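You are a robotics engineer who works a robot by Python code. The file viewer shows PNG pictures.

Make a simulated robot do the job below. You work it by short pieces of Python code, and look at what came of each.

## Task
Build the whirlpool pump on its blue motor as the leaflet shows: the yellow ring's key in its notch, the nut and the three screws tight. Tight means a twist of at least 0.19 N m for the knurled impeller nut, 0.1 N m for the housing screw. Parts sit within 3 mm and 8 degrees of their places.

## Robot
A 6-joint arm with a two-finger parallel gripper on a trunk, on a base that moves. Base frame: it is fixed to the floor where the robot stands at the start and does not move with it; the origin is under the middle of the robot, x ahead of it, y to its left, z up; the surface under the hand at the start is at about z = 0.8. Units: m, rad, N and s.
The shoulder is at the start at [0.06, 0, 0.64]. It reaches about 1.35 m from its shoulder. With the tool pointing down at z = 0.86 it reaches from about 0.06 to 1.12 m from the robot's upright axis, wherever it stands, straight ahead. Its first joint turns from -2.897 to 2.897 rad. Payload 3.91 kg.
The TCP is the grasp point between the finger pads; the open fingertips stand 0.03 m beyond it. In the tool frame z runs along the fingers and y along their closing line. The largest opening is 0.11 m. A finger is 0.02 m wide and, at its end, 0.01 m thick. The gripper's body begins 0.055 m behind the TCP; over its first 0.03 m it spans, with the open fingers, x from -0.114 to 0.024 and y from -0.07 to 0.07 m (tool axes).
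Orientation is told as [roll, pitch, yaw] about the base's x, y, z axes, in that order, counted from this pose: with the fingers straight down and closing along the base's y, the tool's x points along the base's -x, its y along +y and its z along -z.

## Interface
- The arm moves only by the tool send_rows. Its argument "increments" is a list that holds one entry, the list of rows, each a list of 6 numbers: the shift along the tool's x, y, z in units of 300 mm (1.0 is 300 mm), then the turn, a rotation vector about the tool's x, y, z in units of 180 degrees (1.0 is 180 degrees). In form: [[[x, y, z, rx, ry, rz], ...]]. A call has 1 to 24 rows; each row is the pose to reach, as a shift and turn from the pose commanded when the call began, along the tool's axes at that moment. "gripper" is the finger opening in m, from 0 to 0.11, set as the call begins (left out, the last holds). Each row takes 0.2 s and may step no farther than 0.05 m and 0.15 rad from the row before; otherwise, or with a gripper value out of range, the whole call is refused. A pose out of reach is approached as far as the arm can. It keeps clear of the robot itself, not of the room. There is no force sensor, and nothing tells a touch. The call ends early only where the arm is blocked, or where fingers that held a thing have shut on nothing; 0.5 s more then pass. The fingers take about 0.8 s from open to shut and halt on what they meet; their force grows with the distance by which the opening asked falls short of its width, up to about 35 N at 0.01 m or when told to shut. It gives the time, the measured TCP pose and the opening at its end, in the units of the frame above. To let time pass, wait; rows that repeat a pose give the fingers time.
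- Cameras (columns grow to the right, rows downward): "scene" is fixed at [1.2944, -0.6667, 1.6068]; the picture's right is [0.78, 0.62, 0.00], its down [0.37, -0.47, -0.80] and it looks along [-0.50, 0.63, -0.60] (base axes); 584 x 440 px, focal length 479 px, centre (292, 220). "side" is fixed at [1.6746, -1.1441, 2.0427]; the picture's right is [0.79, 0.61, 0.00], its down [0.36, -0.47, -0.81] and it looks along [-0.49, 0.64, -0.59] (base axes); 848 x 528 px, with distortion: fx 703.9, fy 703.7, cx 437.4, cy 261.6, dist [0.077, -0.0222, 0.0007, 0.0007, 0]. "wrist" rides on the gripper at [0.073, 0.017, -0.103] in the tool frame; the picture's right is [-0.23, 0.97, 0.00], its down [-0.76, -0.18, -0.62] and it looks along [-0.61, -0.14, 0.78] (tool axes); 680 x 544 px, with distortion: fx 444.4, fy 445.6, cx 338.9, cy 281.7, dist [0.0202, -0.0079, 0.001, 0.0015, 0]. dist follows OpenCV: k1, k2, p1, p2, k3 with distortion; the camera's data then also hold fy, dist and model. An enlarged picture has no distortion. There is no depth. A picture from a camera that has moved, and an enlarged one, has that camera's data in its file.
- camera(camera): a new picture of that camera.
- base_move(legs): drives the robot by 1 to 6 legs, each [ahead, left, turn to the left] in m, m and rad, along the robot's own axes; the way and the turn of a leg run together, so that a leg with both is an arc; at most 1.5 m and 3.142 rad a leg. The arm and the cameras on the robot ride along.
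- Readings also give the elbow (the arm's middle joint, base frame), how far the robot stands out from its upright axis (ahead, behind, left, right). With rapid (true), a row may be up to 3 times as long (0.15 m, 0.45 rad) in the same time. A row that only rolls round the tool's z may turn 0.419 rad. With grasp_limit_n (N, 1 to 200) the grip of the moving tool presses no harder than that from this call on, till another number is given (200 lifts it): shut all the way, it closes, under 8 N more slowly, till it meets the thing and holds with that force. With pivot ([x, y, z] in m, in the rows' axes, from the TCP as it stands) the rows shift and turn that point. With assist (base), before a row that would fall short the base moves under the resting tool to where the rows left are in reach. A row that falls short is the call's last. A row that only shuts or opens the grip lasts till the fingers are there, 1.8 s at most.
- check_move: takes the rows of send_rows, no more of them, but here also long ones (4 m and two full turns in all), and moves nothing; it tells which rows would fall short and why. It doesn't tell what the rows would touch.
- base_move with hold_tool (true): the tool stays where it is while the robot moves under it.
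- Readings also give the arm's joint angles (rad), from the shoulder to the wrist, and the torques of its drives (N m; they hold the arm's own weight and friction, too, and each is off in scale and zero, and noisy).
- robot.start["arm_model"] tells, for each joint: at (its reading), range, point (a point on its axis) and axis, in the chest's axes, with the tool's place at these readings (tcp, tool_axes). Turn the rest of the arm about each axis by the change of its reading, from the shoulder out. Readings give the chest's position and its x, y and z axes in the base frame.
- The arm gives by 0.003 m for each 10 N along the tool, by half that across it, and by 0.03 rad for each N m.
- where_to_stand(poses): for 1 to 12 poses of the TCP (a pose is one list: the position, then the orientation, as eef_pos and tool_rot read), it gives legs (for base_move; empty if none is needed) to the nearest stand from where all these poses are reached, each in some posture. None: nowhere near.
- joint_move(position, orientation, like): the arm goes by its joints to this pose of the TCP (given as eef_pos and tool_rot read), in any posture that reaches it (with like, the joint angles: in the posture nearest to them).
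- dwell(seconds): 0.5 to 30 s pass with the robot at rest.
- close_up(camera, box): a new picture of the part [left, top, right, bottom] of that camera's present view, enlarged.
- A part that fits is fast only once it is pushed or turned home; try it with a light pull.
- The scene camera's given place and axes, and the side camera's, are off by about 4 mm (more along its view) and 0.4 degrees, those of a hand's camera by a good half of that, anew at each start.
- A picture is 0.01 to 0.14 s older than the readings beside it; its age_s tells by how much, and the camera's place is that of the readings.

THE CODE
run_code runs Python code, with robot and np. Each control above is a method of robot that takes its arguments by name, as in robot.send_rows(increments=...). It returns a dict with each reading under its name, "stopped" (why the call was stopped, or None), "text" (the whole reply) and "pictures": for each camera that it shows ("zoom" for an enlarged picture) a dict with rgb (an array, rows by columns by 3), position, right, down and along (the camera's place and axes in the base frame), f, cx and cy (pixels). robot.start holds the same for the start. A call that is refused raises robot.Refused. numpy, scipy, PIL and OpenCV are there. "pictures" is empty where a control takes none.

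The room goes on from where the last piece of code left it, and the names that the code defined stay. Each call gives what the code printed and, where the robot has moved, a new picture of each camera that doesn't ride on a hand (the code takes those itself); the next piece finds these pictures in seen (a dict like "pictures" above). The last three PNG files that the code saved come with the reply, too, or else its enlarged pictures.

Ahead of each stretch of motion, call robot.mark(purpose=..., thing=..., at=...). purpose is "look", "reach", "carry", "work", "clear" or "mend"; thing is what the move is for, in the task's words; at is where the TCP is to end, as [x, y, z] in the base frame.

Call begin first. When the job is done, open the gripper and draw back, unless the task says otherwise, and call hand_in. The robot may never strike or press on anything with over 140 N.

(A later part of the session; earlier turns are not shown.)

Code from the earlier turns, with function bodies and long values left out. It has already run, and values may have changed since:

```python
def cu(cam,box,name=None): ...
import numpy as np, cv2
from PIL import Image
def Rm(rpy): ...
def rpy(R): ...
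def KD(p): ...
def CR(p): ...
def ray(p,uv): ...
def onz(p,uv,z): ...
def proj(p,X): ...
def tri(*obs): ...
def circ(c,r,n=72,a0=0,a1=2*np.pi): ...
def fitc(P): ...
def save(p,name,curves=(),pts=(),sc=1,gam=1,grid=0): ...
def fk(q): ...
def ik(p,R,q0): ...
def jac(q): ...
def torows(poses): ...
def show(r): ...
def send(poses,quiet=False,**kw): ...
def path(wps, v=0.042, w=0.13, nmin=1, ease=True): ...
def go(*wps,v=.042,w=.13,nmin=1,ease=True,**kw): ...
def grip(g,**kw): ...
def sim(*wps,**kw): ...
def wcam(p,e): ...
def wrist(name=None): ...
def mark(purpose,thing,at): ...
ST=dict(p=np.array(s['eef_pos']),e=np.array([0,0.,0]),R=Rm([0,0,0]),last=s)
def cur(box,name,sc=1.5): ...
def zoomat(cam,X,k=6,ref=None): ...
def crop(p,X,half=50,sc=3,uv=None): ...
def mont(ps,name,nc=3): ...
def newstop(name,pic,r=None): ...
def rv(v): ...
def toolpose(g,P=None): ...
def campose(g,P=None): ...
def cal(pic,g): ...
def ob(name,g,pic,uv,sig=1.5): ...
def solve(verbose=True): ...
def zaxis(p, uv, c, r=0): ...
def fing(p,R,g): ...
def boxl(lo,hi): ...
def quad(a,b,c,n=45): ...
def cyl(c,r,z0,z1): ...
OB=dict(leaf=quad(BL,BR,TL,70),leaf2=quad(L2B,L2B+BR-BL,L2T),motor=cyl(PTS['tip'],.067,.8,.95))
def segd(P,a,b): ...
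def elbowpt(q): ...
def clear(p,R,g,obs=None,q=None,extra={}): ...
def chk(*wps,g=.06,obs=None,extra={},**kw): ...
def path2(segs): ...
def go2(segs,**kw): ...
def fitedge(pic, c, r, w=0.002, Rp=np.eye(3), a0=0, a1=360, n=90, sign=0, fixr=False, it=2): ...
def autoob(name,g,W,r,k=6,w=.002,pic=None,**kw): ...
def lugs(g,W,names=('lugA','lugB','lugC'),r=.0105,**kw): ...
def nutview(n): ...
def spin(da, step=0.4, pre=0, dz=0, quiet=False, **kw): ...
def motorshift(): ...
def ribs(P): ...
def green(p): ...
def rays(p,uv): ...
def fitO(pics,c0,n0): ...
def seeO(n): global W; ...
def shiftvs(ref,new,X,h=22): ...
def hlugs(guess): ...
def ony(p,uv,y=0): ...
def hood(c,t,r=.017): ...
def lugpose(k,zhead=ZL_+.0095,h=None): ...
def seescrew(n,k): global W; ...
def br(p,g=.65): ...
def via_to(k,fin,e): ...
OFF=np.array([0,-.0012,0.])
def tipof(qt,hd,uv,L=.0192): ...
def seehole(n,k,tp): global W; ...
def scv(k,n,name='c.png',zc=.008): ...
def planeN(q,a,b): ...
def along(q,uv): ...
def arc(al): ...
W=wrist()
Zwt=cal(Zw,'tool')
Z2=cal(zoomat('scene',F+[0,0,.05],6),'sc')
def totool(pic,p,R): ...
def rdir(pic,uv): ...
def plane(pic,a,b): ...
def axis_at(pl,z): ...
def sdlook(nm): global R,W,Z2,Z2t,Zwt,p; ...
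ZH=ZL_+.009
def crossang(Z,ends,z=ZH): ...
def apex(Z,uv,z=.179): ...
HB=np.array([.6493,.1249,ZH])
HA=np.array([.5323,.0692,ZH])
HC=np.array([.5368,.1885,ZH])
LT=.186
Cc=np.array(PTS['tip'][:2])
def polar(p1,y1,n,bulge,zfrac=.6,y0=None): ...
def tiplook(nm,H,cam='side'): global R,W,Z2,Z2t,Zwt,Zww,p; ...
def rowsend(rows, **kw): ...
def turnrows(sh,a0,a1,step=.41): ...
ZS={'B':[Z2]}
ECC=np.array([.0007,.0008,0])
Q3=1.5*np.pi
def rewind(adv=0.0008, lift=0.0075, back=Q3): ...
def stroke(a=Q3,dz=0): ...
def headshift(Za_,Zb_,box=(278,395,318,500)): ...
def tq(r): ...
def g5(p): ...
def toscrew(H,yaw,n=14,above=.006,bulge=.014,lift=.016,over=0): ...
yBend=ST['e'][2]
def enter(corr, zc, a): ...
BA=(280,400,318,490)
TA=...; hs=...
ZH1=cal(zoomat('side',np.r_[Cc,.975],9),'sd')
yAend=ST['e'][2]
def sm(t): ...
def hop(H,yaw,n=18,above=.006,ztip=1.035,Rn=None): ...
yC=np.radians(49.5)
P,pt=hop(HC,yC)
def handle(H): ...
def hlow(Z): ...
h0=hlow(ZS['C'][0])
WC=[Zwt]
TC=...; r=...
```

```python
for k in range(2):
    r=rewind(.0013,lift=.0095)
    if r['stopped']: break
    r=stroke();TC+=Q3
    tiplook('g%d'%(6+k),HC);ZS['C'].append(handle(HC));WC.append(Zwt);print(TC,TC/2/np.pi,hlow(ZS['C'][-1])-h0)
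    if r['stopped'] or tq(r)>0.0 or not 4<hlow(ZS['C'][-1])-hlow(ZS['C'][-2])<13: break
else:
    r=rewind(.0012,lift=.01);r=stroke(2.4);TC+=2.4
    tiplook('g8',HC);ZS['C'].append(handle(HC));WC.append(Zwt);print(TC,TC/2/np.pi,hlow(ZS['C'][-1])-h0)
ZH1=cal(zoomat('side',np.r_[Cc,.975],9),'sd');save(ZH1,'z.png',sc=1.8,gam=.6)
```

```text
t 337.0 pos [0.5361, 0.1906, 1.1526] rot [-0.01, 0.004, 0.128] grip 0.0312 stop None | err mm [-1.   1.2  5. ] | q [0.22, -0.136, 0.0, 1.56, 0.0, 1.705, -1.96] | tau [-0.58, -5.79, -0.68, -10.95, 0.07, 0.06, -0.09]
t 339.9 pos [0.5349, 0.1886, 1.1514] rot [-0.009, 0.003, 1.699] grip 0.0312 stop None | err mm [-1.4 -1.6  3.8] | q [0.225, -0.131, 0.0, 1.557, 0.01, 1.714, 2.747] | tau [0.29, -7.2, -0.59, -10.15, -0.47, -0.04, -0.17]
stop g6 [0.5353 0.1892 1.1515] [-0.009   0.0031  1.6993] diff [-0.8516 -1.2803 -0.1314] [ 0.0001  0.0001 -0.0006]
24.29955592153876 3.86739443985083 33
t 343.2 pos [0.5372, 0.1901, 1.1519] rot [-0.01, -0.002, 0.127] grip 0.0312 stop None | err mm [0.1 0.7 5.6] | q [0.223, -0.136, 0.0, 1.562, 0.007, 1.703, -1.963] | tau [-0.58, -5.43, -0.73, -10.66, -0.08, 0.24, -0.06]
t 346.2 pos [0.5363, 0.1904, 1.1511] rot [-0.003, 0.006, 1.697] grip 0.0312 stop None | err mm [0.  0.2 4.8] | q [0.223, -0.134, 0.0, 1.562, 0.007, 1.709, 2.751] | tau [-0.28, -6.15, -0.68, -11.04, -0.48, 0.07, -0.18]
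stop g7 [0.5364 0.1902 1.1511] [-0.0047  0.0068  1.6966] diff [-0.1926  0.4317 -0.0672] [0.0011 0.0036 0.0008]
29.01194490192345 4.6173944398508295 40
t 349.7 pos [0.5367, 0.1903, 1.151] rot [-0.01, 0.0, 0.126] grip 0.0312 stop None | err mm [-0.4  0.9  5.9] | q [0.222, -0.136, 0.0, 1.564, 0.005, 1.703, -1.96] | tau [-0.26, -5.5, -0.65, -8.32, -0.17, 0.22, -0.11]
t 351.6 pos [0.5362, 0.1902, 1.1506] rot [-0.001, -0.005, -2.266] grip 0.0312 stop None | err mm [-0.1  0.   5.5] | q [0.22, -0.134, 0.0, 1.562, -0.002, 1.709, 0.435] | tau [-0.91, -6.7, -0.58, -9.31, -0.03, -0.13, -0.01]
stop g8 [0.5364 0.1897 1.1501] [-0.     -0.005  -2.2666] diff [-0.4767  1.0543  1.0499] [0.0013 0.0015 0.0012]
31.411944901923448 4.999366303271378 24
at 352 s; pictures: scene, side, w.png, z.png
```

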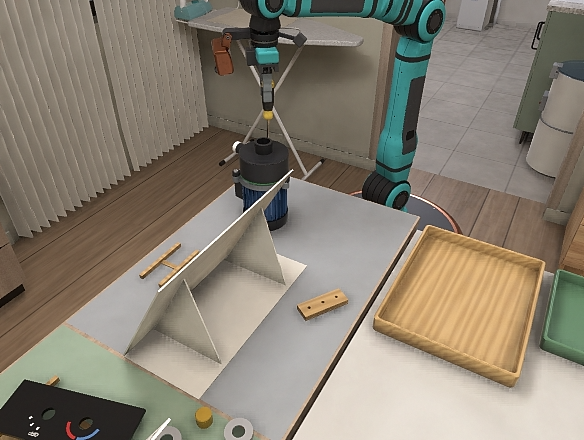

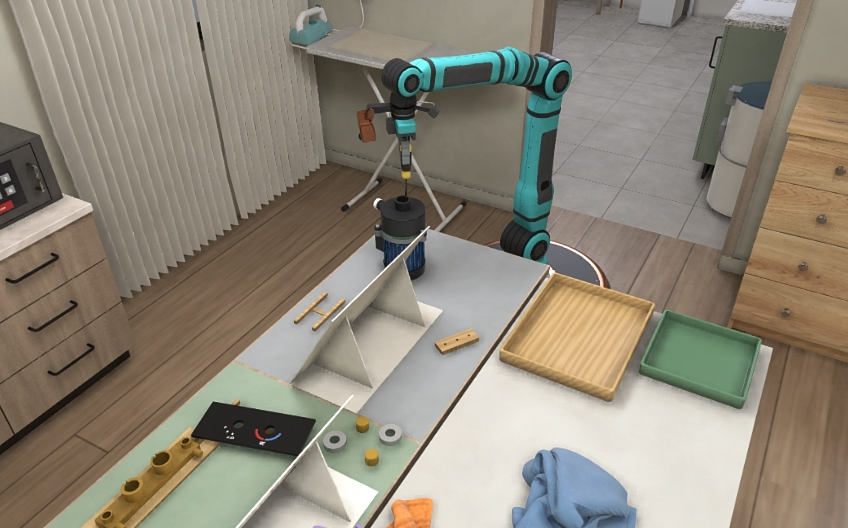

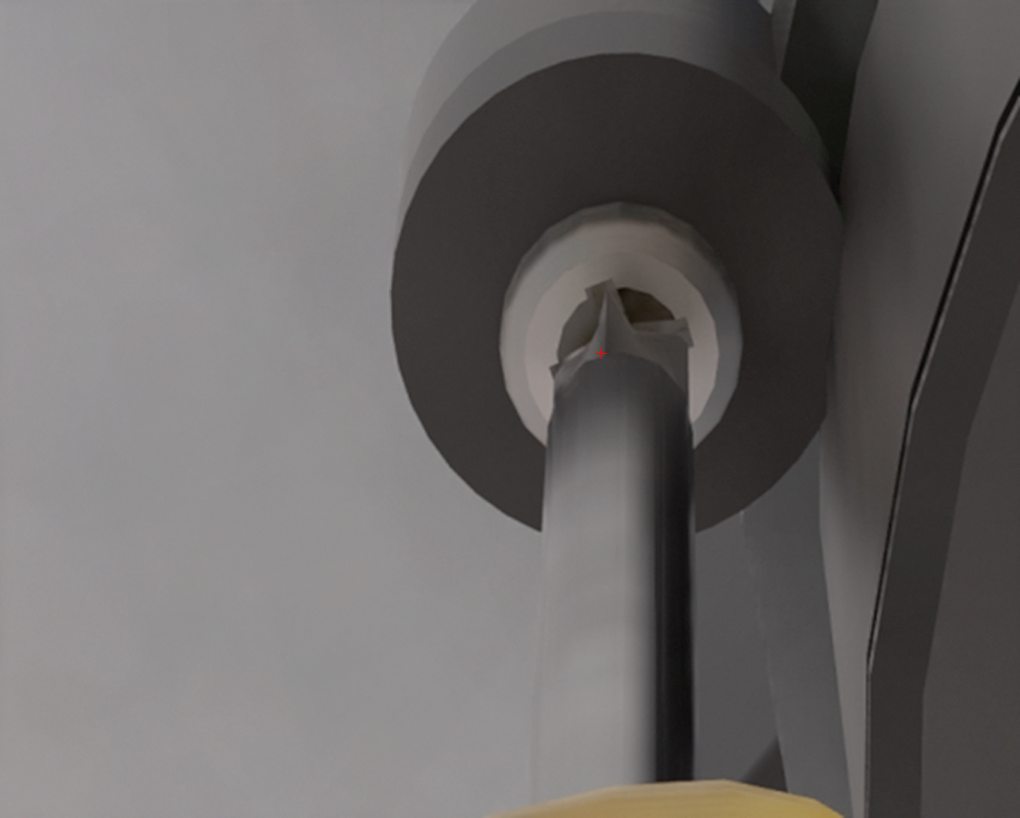

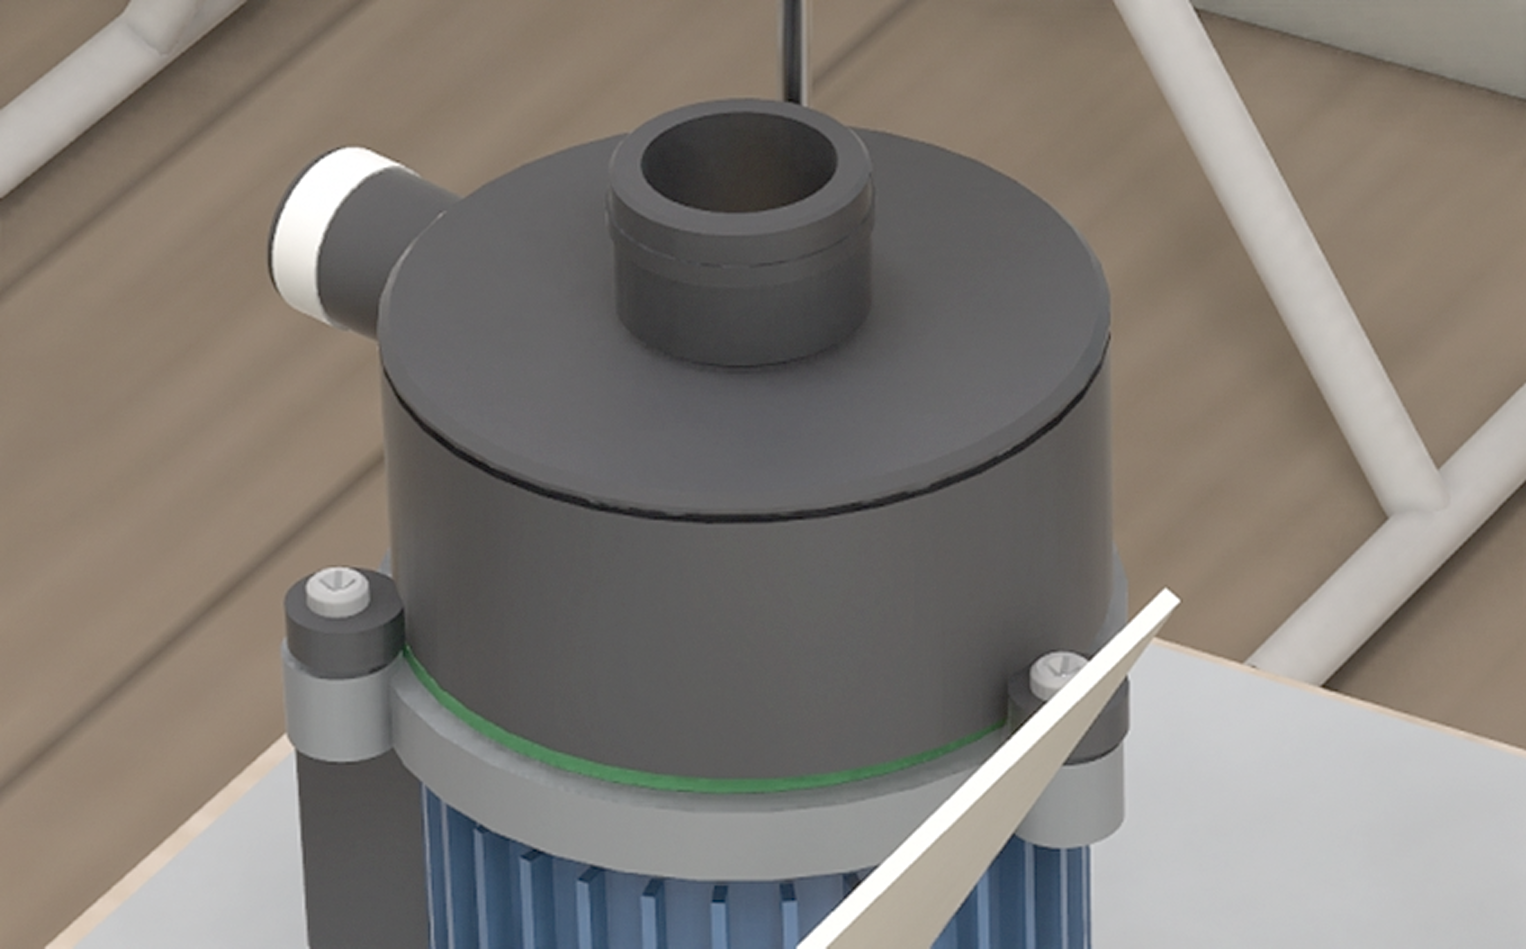

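```python
n=0
while tq(r)<0.03 and not r['stopped'] and n<4:
    r=rowsend([(0,0,0,.3)]);TC+=.3;n+=1
tiplook('g9',HC);print(TC,TC/2/np.pi)
ZH1=cal(zoomat('side',np.r_[Cc,.975],9),'sd');save(ZH1,'z.png',sc=1.8,gam=.6)
```

```text
t 352.2 pos [0.5362, 0.1883, 1.1503] rot [0.0, 0.003, -2.57] grip 0.0312 stop None | err mm [-0.1 -1.9  5.2] | q [0.222, -0.131, 0.0, 1.56, 0.002, 1.712, 0.735] | tau [-0.8, -5.84, -0.73, -9.71, -0.13, -0.22, -0.01]
t 353.0 pos [0.5361, 0.1894, 1.1514] rot [-0.001, -0.002, -2.861] grip 0.0312 stop None | err mm [-0.2 -0.8  6.3] | q [0.218, -0.133, 0.0, 1.562, -0.002, 1.71, 1.031] | tau [-0.75, -6.09, -0.63, -9.52, -0.18, -0.29, 0.05]
stop g9 [0.5366 0.1894 1.1504] [-0.0005 -0.0025 -2.862 ] diff [-1.0397 -0.0816  1.9781] [ 0.0013 -0.0007  0.0021]
32.01194490192345 5.094859269126516
at 353 s; pictures: scene, side, w.png, z.png
```

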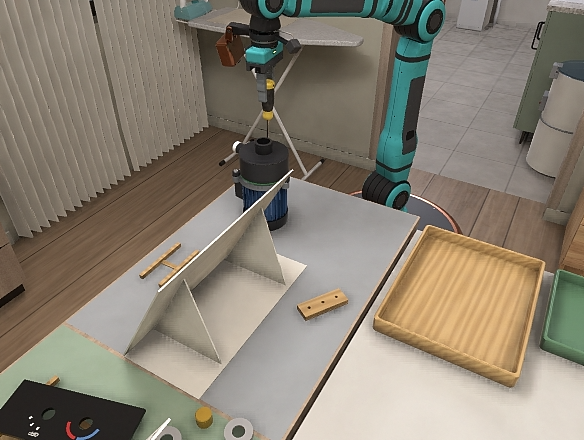

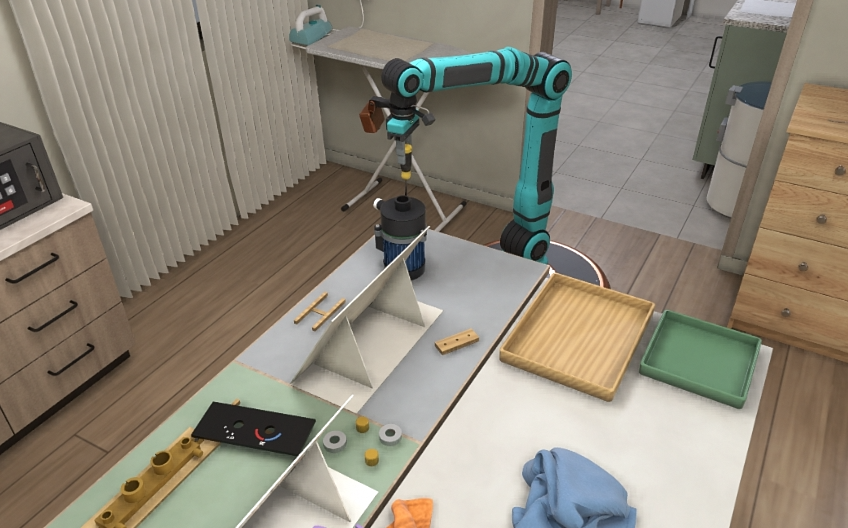

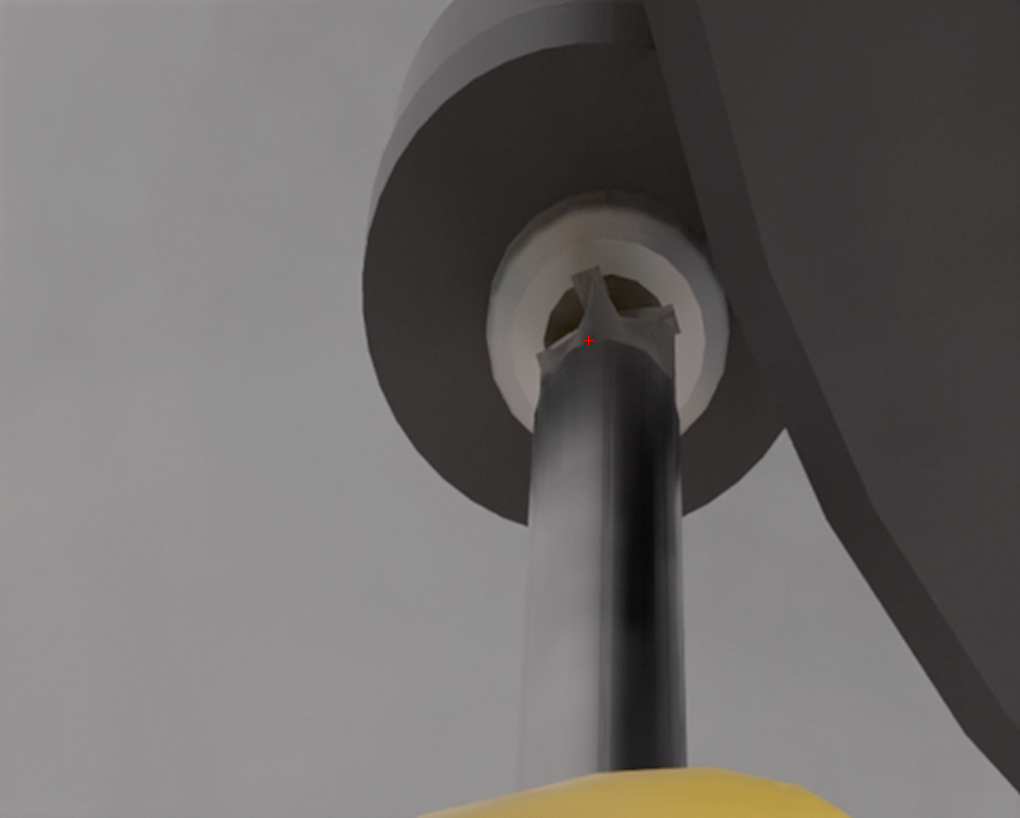

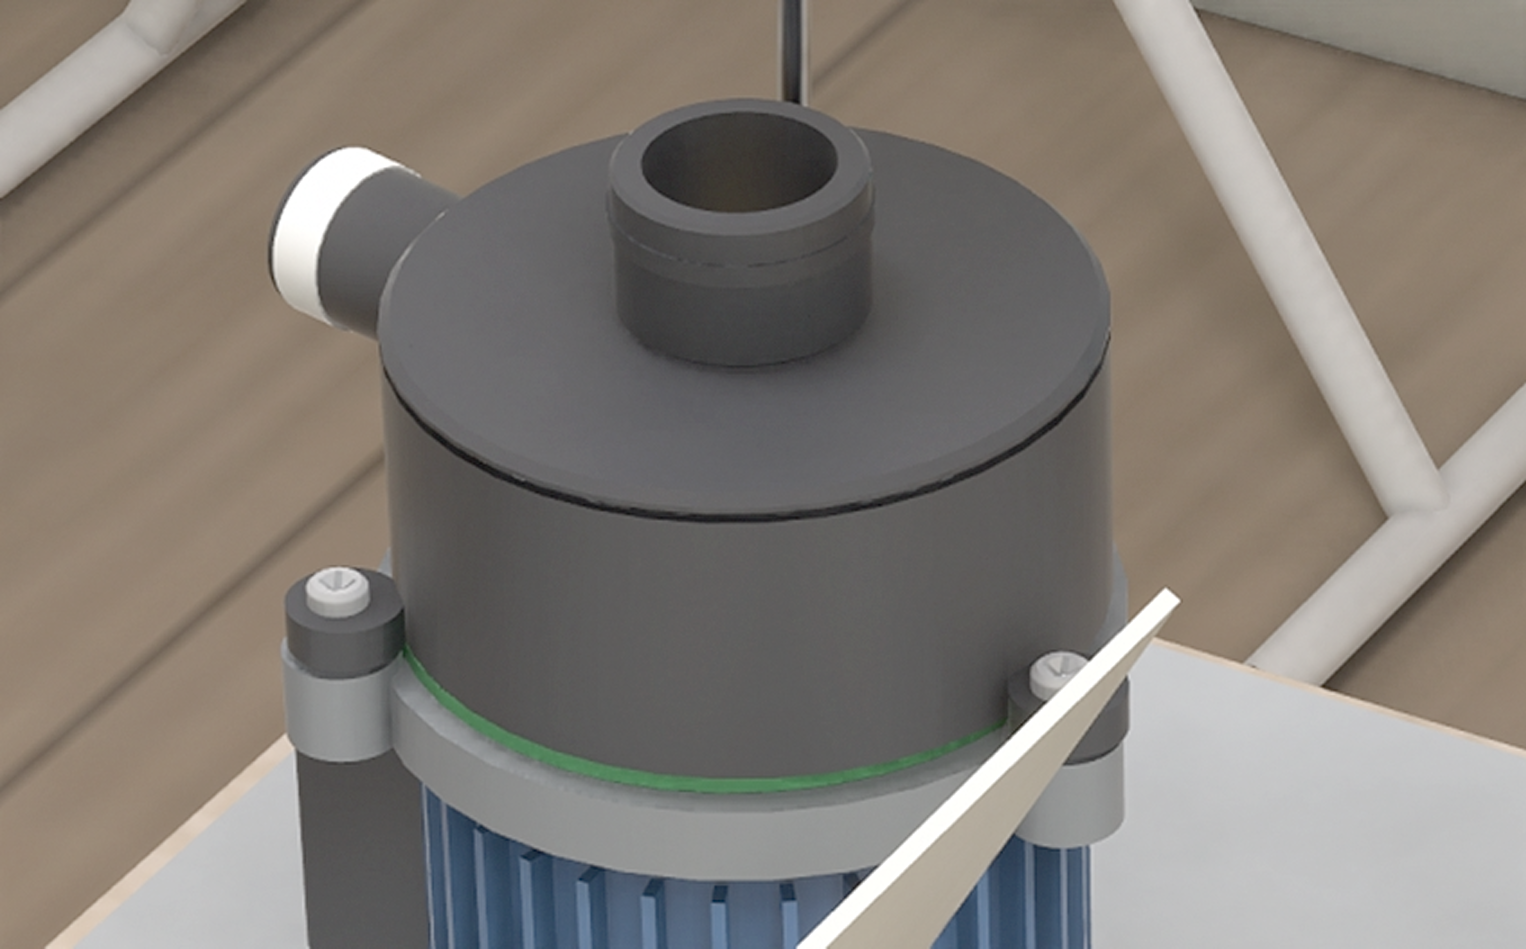

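```python
n=0
while tq(r)<0.14 and not r['stopped'] and n<3:
    r=rowsend([(0,0,0,.22)]);TC+=.22;n+=1
tiplook('g10',HC);print(TC,TC/2/np.pi)
ZH1=cal(zoomat('side',np.r_[Cc,.975],9),'sd');save(ZH1,'z.png',sc=1.8,gam=.6)
```

```text
t 353.6 pos [0.5356, 0.1893, 1.1513] rot [-0.003, 0.002, -3.084] grip 0.0312 stop None | err mm [-0.7 -0.9  6.2] | q [0.222, -0.133, 0.0, 1.56, 0.002, 1.712, 1.25] | tau [-0.4, -6.69, -0.69, -11.07, -0.34, -0.39, 0.07]
t 354.3 pos [0.5363, 0.1884, 1.1506] rot [-0.008, 0.0, 2.985] grip 0.0312 stop None | err mm [ 0.  -1.8  5.5] | q [0.222, -0.129, 0.0, 1.559, 0.002, 1.716, 1.464] | tau [-0.09, -6.48, -0.71, -11.0, -0.23, -0.54, 0.17]
stop g10 [0.5358 0.1889 1.1505] [-0.0057  0.0009  2.9848] diff [ 0.9046 -0.9191  0.2746] [0.0048 0.0011 0.0004]
32.45194490192345 5.16488744408695
at 354 s; pictures: scene, side, w.png, z.png
```

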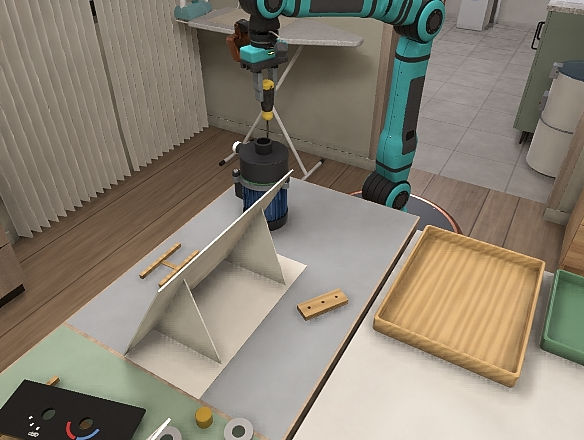

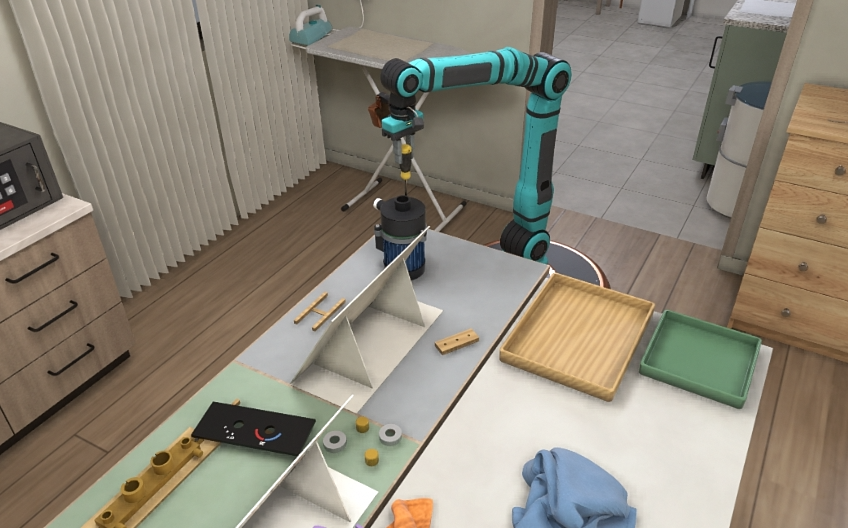

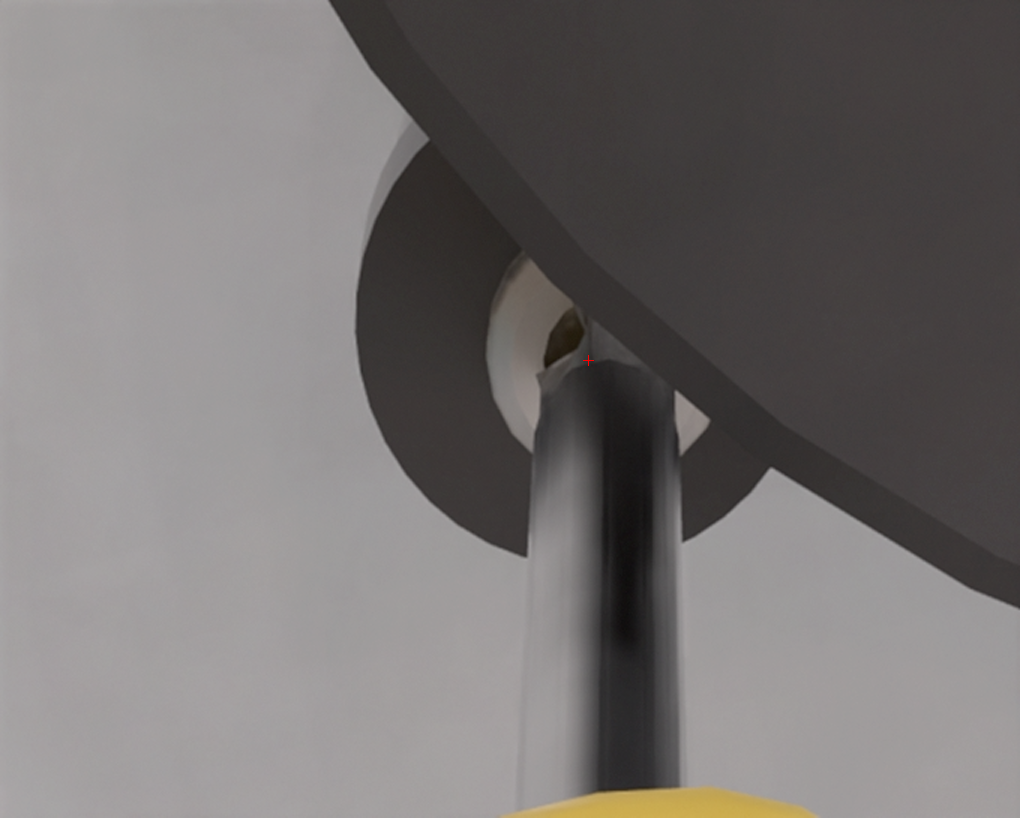

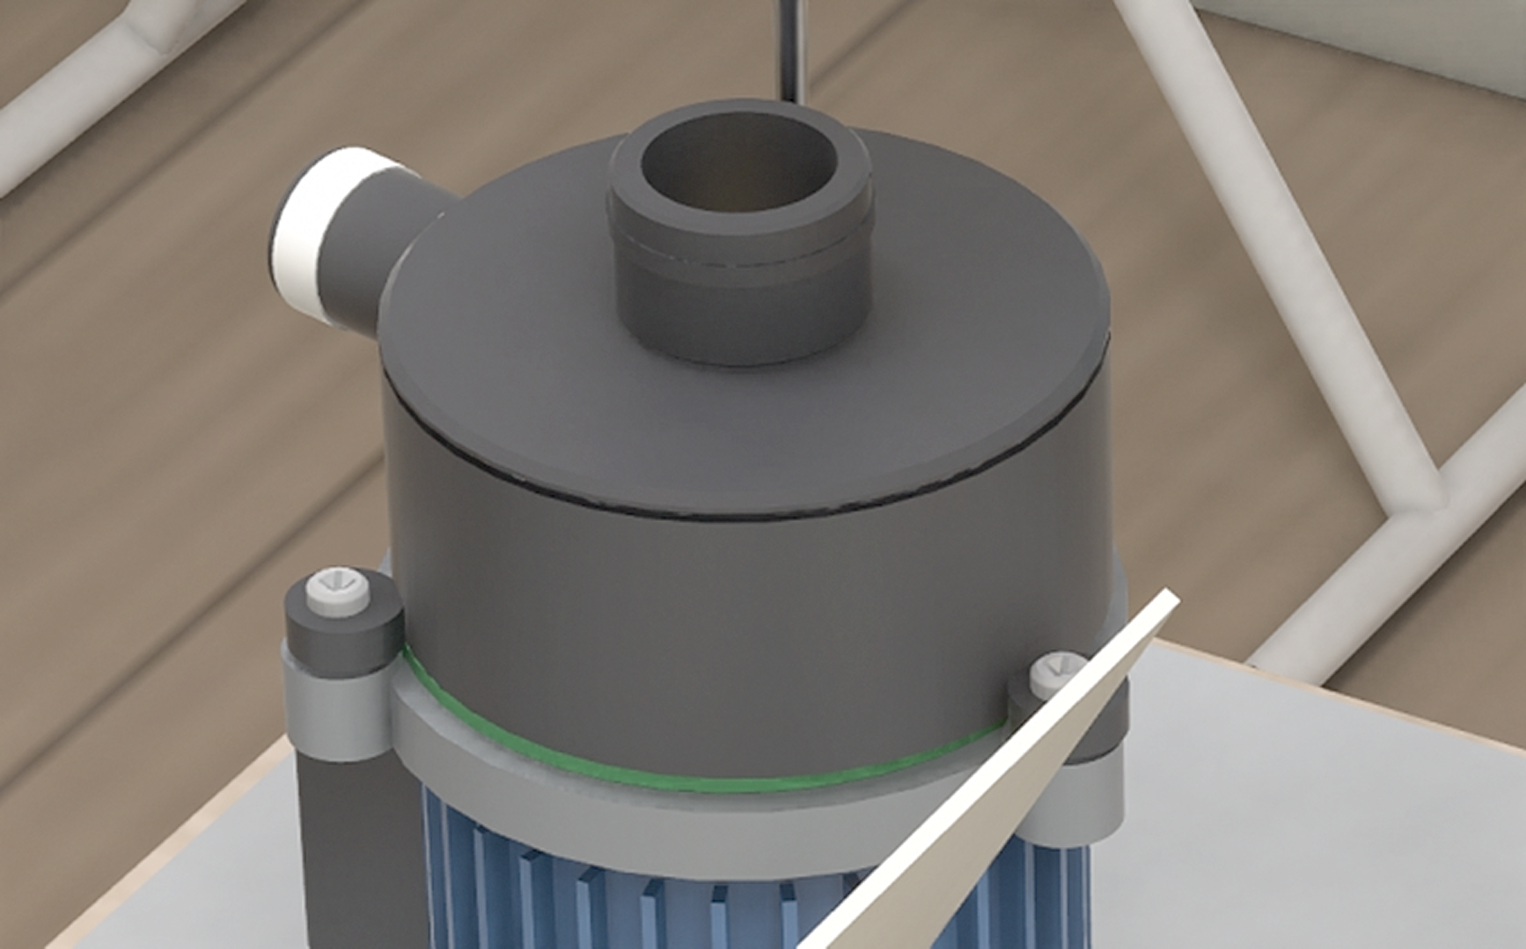

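```python
yCend=ST['e'][2];print(yCend,yAend,yBend)
def easeoff(fn,*a,**kw):
    keep=(ST['p'].copy(),ST['R'].copy(),ST['e'].copy())
    ST['e']=ST['e']+[0,0,.07];ST['R']=Rm(ST['e']);ST['p']=ST['p']+[0,0,.002];first=(ST['p'].copy(),ST['R'].copy())
    try: P,pt=fn(*a,**kw)
    finally: ST['p'],ST['R'],ST['e']=keep
    return [first]+P,pt
HA2=HA-[0,0,.005];HB2=HB-[0,0,.005]
y2=yAend+.045
P,pt=easeoff(hop,HA2,y2,n=13)
mark('carry','screwdriver',pt)
r=send(P);ST['e']=np.array([0,0,y2])
tiplook('h1',HA)
```

```text
-3.313673039878117 -2.644199073937238 -3.0729601758987695
q end [ 0.17  0.07  0.    1.34 -0.    1.73  0.81] clear [10, 11, 12, 20, 23, 22, 20, 21, 22, 19, 7, 9, 9, 9]
t 357.7 pos [0.5297, 0.0697, 1.1573] rot [0.002, -0.001, -2.602] grip 0.0312 stop None | err mm [-1.6 -1.  -0.7] | q [0.182, 0.07, 0.0, 1.335, 0.002, 1.735, 0.808] | tau [-0.66, -22.43, -0.78, -17.38, -0.27, -0.22, -0.05]
stop h1 [0.5299 0.0695 1.1569] [ 0.0015 -0.0002 -2.6023] diff [-0.3252  0.345   0.8555] [-0.0016  0.0008  0.0006]
at 358 s; pictures: scene, side, w.png, z.png
```

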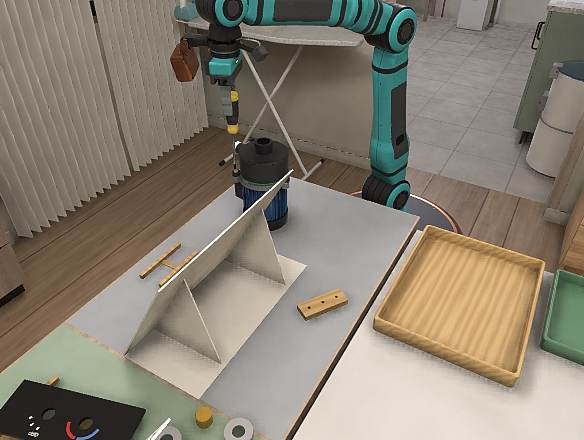

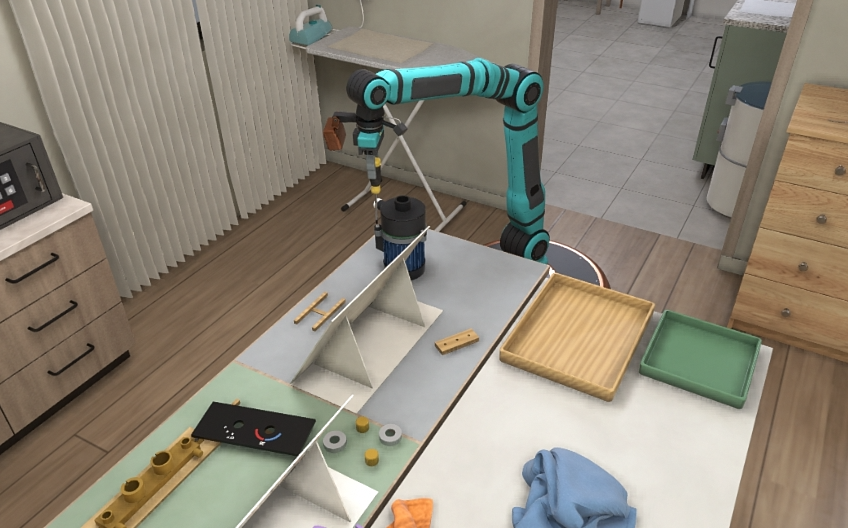

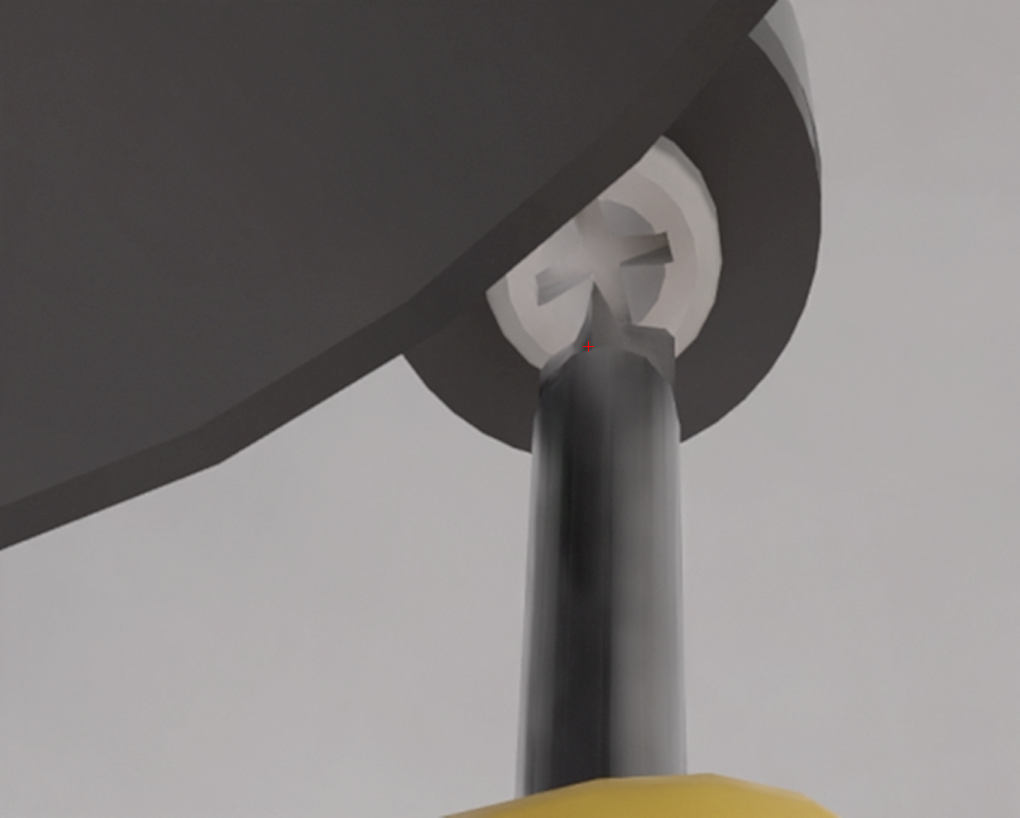

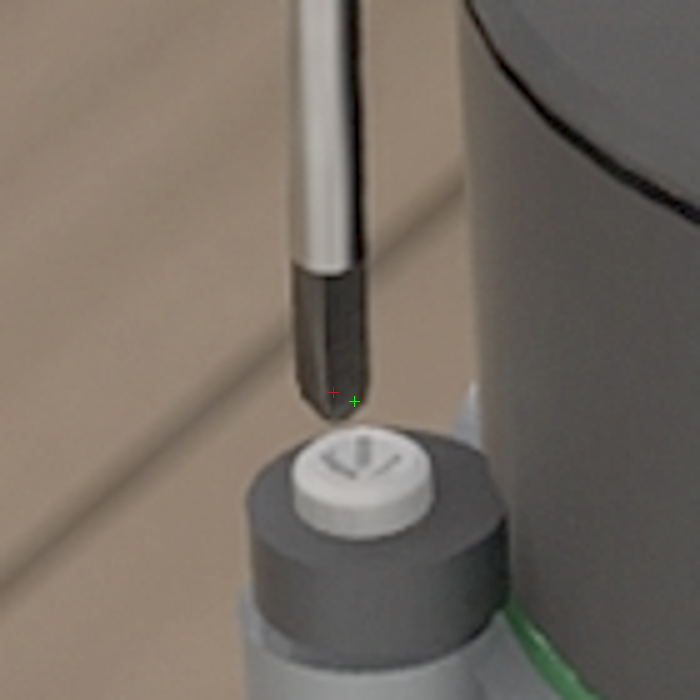

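```python
mark('work','housing screw',HA2+[0,0,LT-.002])
r=enter(ST['R']@[.0013,0,0],1.1452,.35);TA+=.3
n=0
while tq(r)<0.14 and not r['stopped'] and n<3:
    r=rowsend([(0,0,0,.22)]);TA+=.22;n+=1
tiplook('h2',HA);print(TA,TA/2/np.pi)
```

```text
t 359.2 pos [0.5329, 0.0695, 1.1518] rot [-0.001, -0.007, -2.941] grip 0.0312 stop None | err mm [-0.5 -1.6  6.6] | q [0.173, 0.065, 0.0, 1.353, -0.007, 1.721, 1.157] | tau [-0.46, -15.78, -0.74, -10.86, 0.27, -0.29, 0.05]
t 359.9 pos [0.5324, 0.0699, 1.1517] rot [0.003, -0.003, 3.124] grip 0.0312 stop None | err mm [-1.  -1.2  6.5] | q [0.175, 0.063, 0.0, 1.354, -0.003, 1.719, 1.368] | tau [-1.13, -14.65, -0.66, -11.47, 0.25, -0.17, 0.11]
t 360.6 pos [0.5331, 0.0695, 1.1517] rot [0.002, -0.006, 2.905] grip 0.0312 stop None | err mm [-0.3 -1.6  6.5] | q [0.173, 0.065, 0.0, 1.353, -0.005, 1.721, 1.59] | tau [-0.28, -14.45, -0.89, -11.58, 0.11, -0.35, -0.03]
t 361.3 pos [0.5332, 0.0697, 1.1517] rot [0.006, -0.003, 2.687] grip 0.0312 stop None | err mm [-0.2 -1.4  6.5] | q [0.173, 0.065, 0.0, 1.354, -0.003, 1.719, 1.81] | tau [-0.49, -14.52, -0.83, -11.54, 0.05, -0.4, 0.19]
stop h2 [0.5338 0.07   1.1508] [ 0.0043 -0.0024  2.6869] diff [-1.2991 -0.5867  1.7065] [-0.0026  0.0026  0.0001]
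32.47194490192344 5.1680705429487865
at 361 s; pictures: scene, side, w.png, z.png
```

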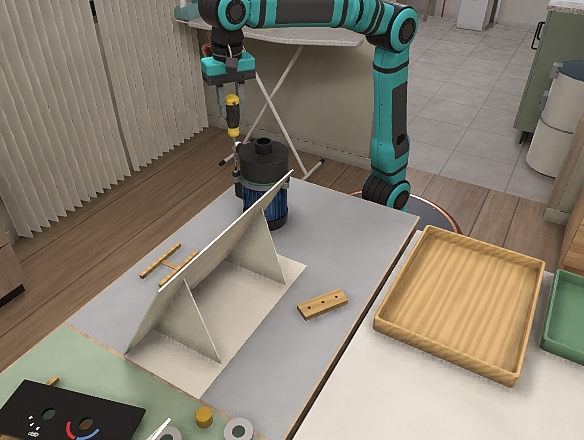

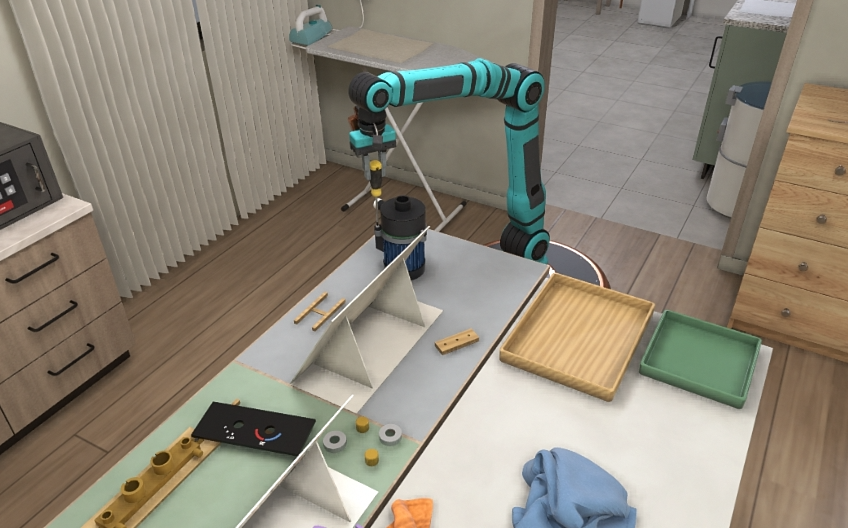

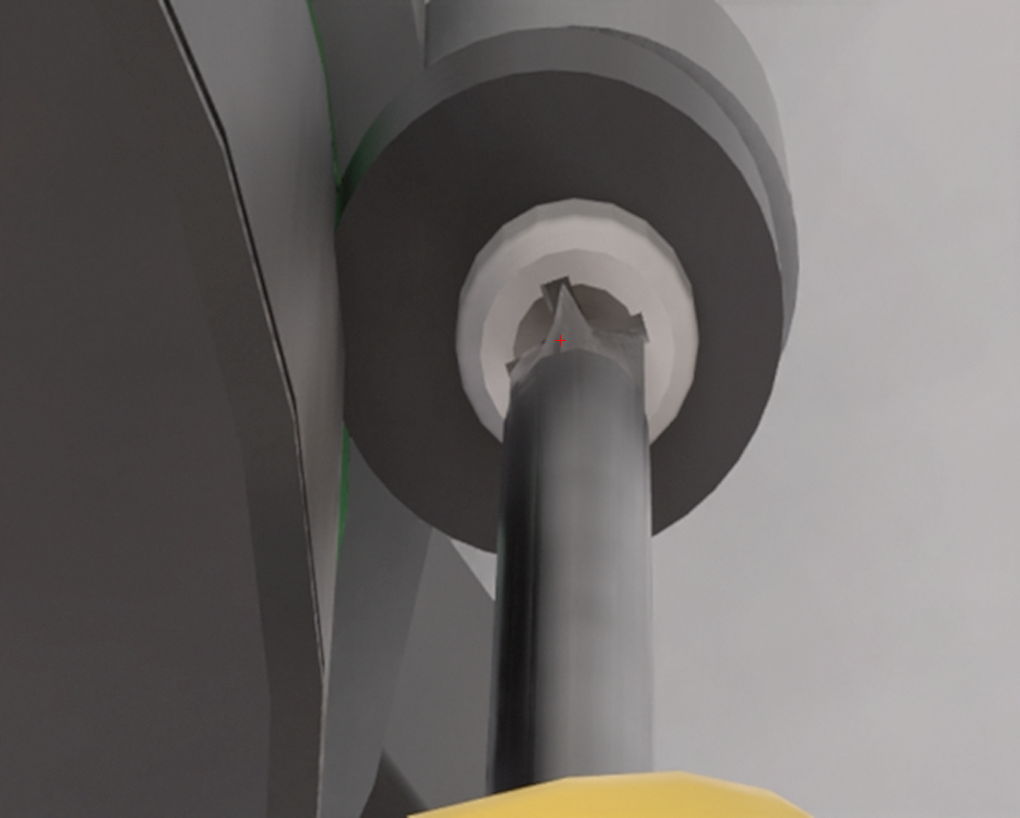

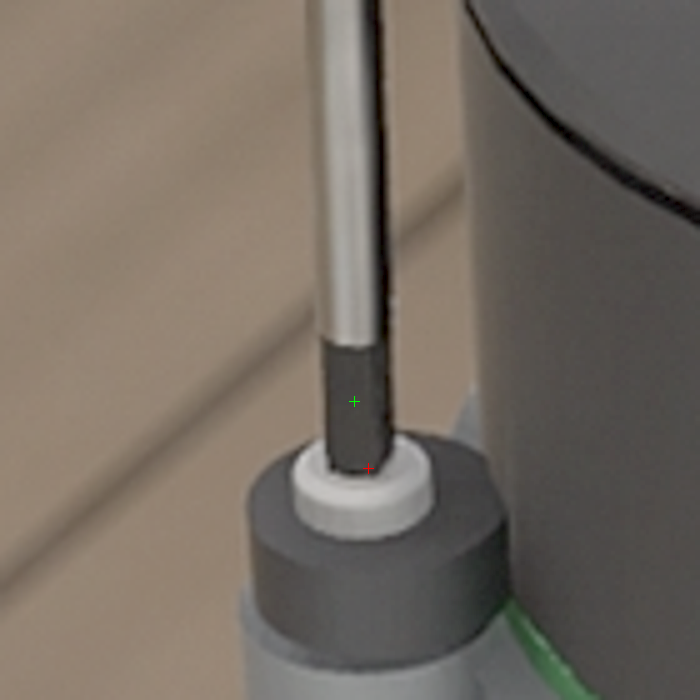

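```python
yA2end=ST['e'][2]
y3=yBend+.045+np.pi/2
P,pt=easeoff(toscrew,HB2,y3,n=13,over=.012,lift=.017)
mark('carry','screwdriver',pt)
r=send(P,rapid=True);ST['e']=np.array([0,0,y3])
tiplook('i1',HB)
```

```text
q end [-0.01 -0.05  0.    1.47 -0.    1.72 -0.14]
t 365.0 pos [0.6482, 0.1246, 1.1567] rot [-0.002, -0.004, -1.459] grip 0.0312 stop None | err mm [-0.4 -0.7 -1.3] | q [-0.009, -0.054, 0.0, 1.47, -0.002, 1.721, -0.145] | tau [0.2, -16.56, -0.75, -17.18, -0.06, -0.28, -0.08]
stop i1 [0.6485 0.125  1.1563] [-0.0018 -0.003  -1.4592] diff [-0.579  -0.8497  0.8336] [-0.0021  0.0002  0.0004]
at 365 s; pictures: scene, side, w.png, z.png
```

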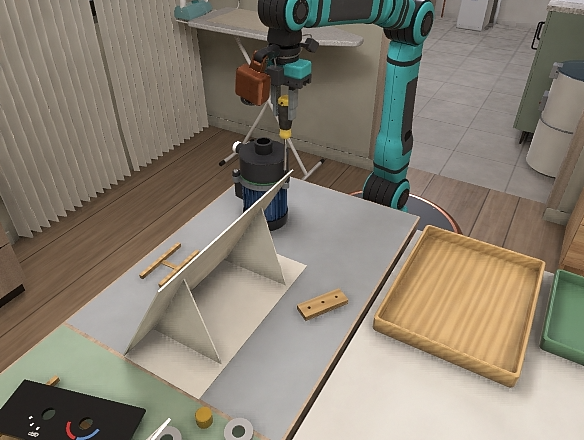

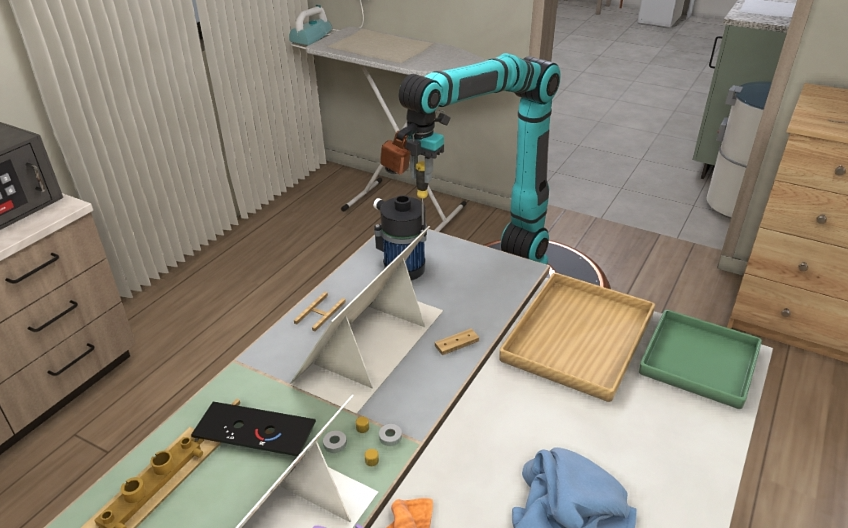

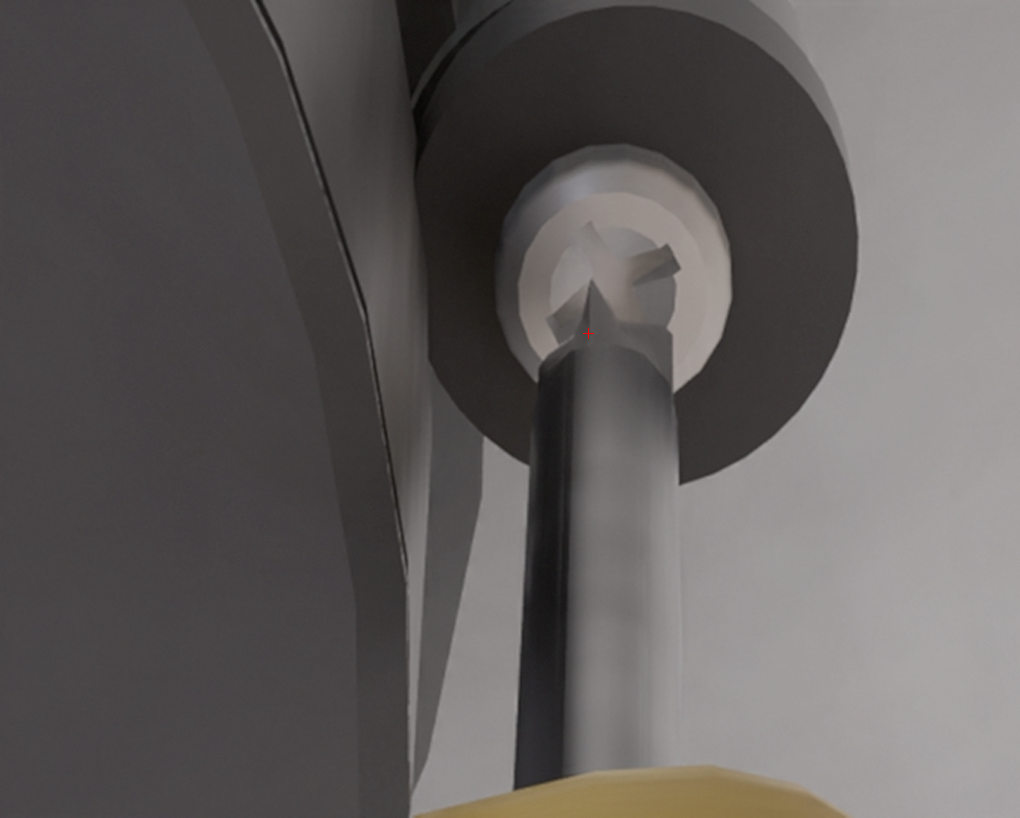

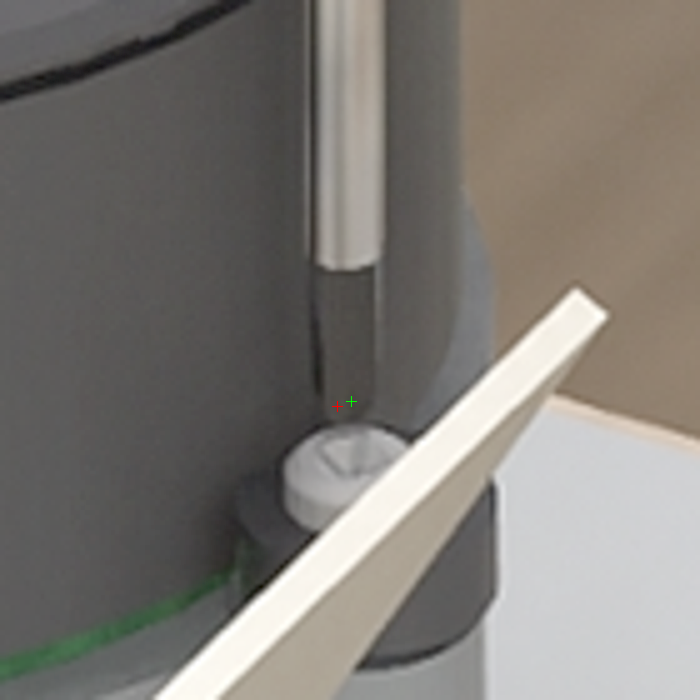

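```python
print('B now',crossang(Zww,np.array([(553,328),(674,256),(582,229),(646,355)])/1.5,ZH-.005),'left at',np.degrees(yBend+.06)%90)
print('expected A',np.degrees(yA2end+.1)%90,'C',np.degrees(yCend+.1)%90)
save(W,'w.png')
Zc3=cal(zoomat('wrist',HC-[0,0,.005],9,ref=W),'i1');save(Zc3,'c.png',sc=1.5)
ZA3=crop(cal(zoomat('scene',HA2,10),'sc'),HA2,40,9);ZA4=crop(cal(zoomat('side',HA2,10),'sd'),HA2,40,9)
a=yA2end+.1
cr=[np.array([HA2+[.0004,0,-.0004]+s*.0033*np.array([np.cos(a+k*np.pi/2),np.sin(a+k*np.pi/2),0]) for s in (-1,1)]) for k in (0,1)]
save(ZA3,'a3.png',pts=np.vstack(cr));save(ZA4,'a4.png',pts=np.vstack(cr))
Image.fromarray(np.hstack([np.array(Image.open('a3.png')),np.array(Image.open('a4.png'))])).save('a.png')
save(W,'w.png');save(Zc3,'c.png',sc=1.5)
```

```text
B now (array([22.7, 22.2]), array([0.6495, 0.125 , 0.966 ]), [np.float64(6.3), np.float64(6.2)]) left at 7.370098080006386
expected A 68.93770359217936 C 85.87009808000641
at 365 s; pictures: a.png, w.png, c.png
```

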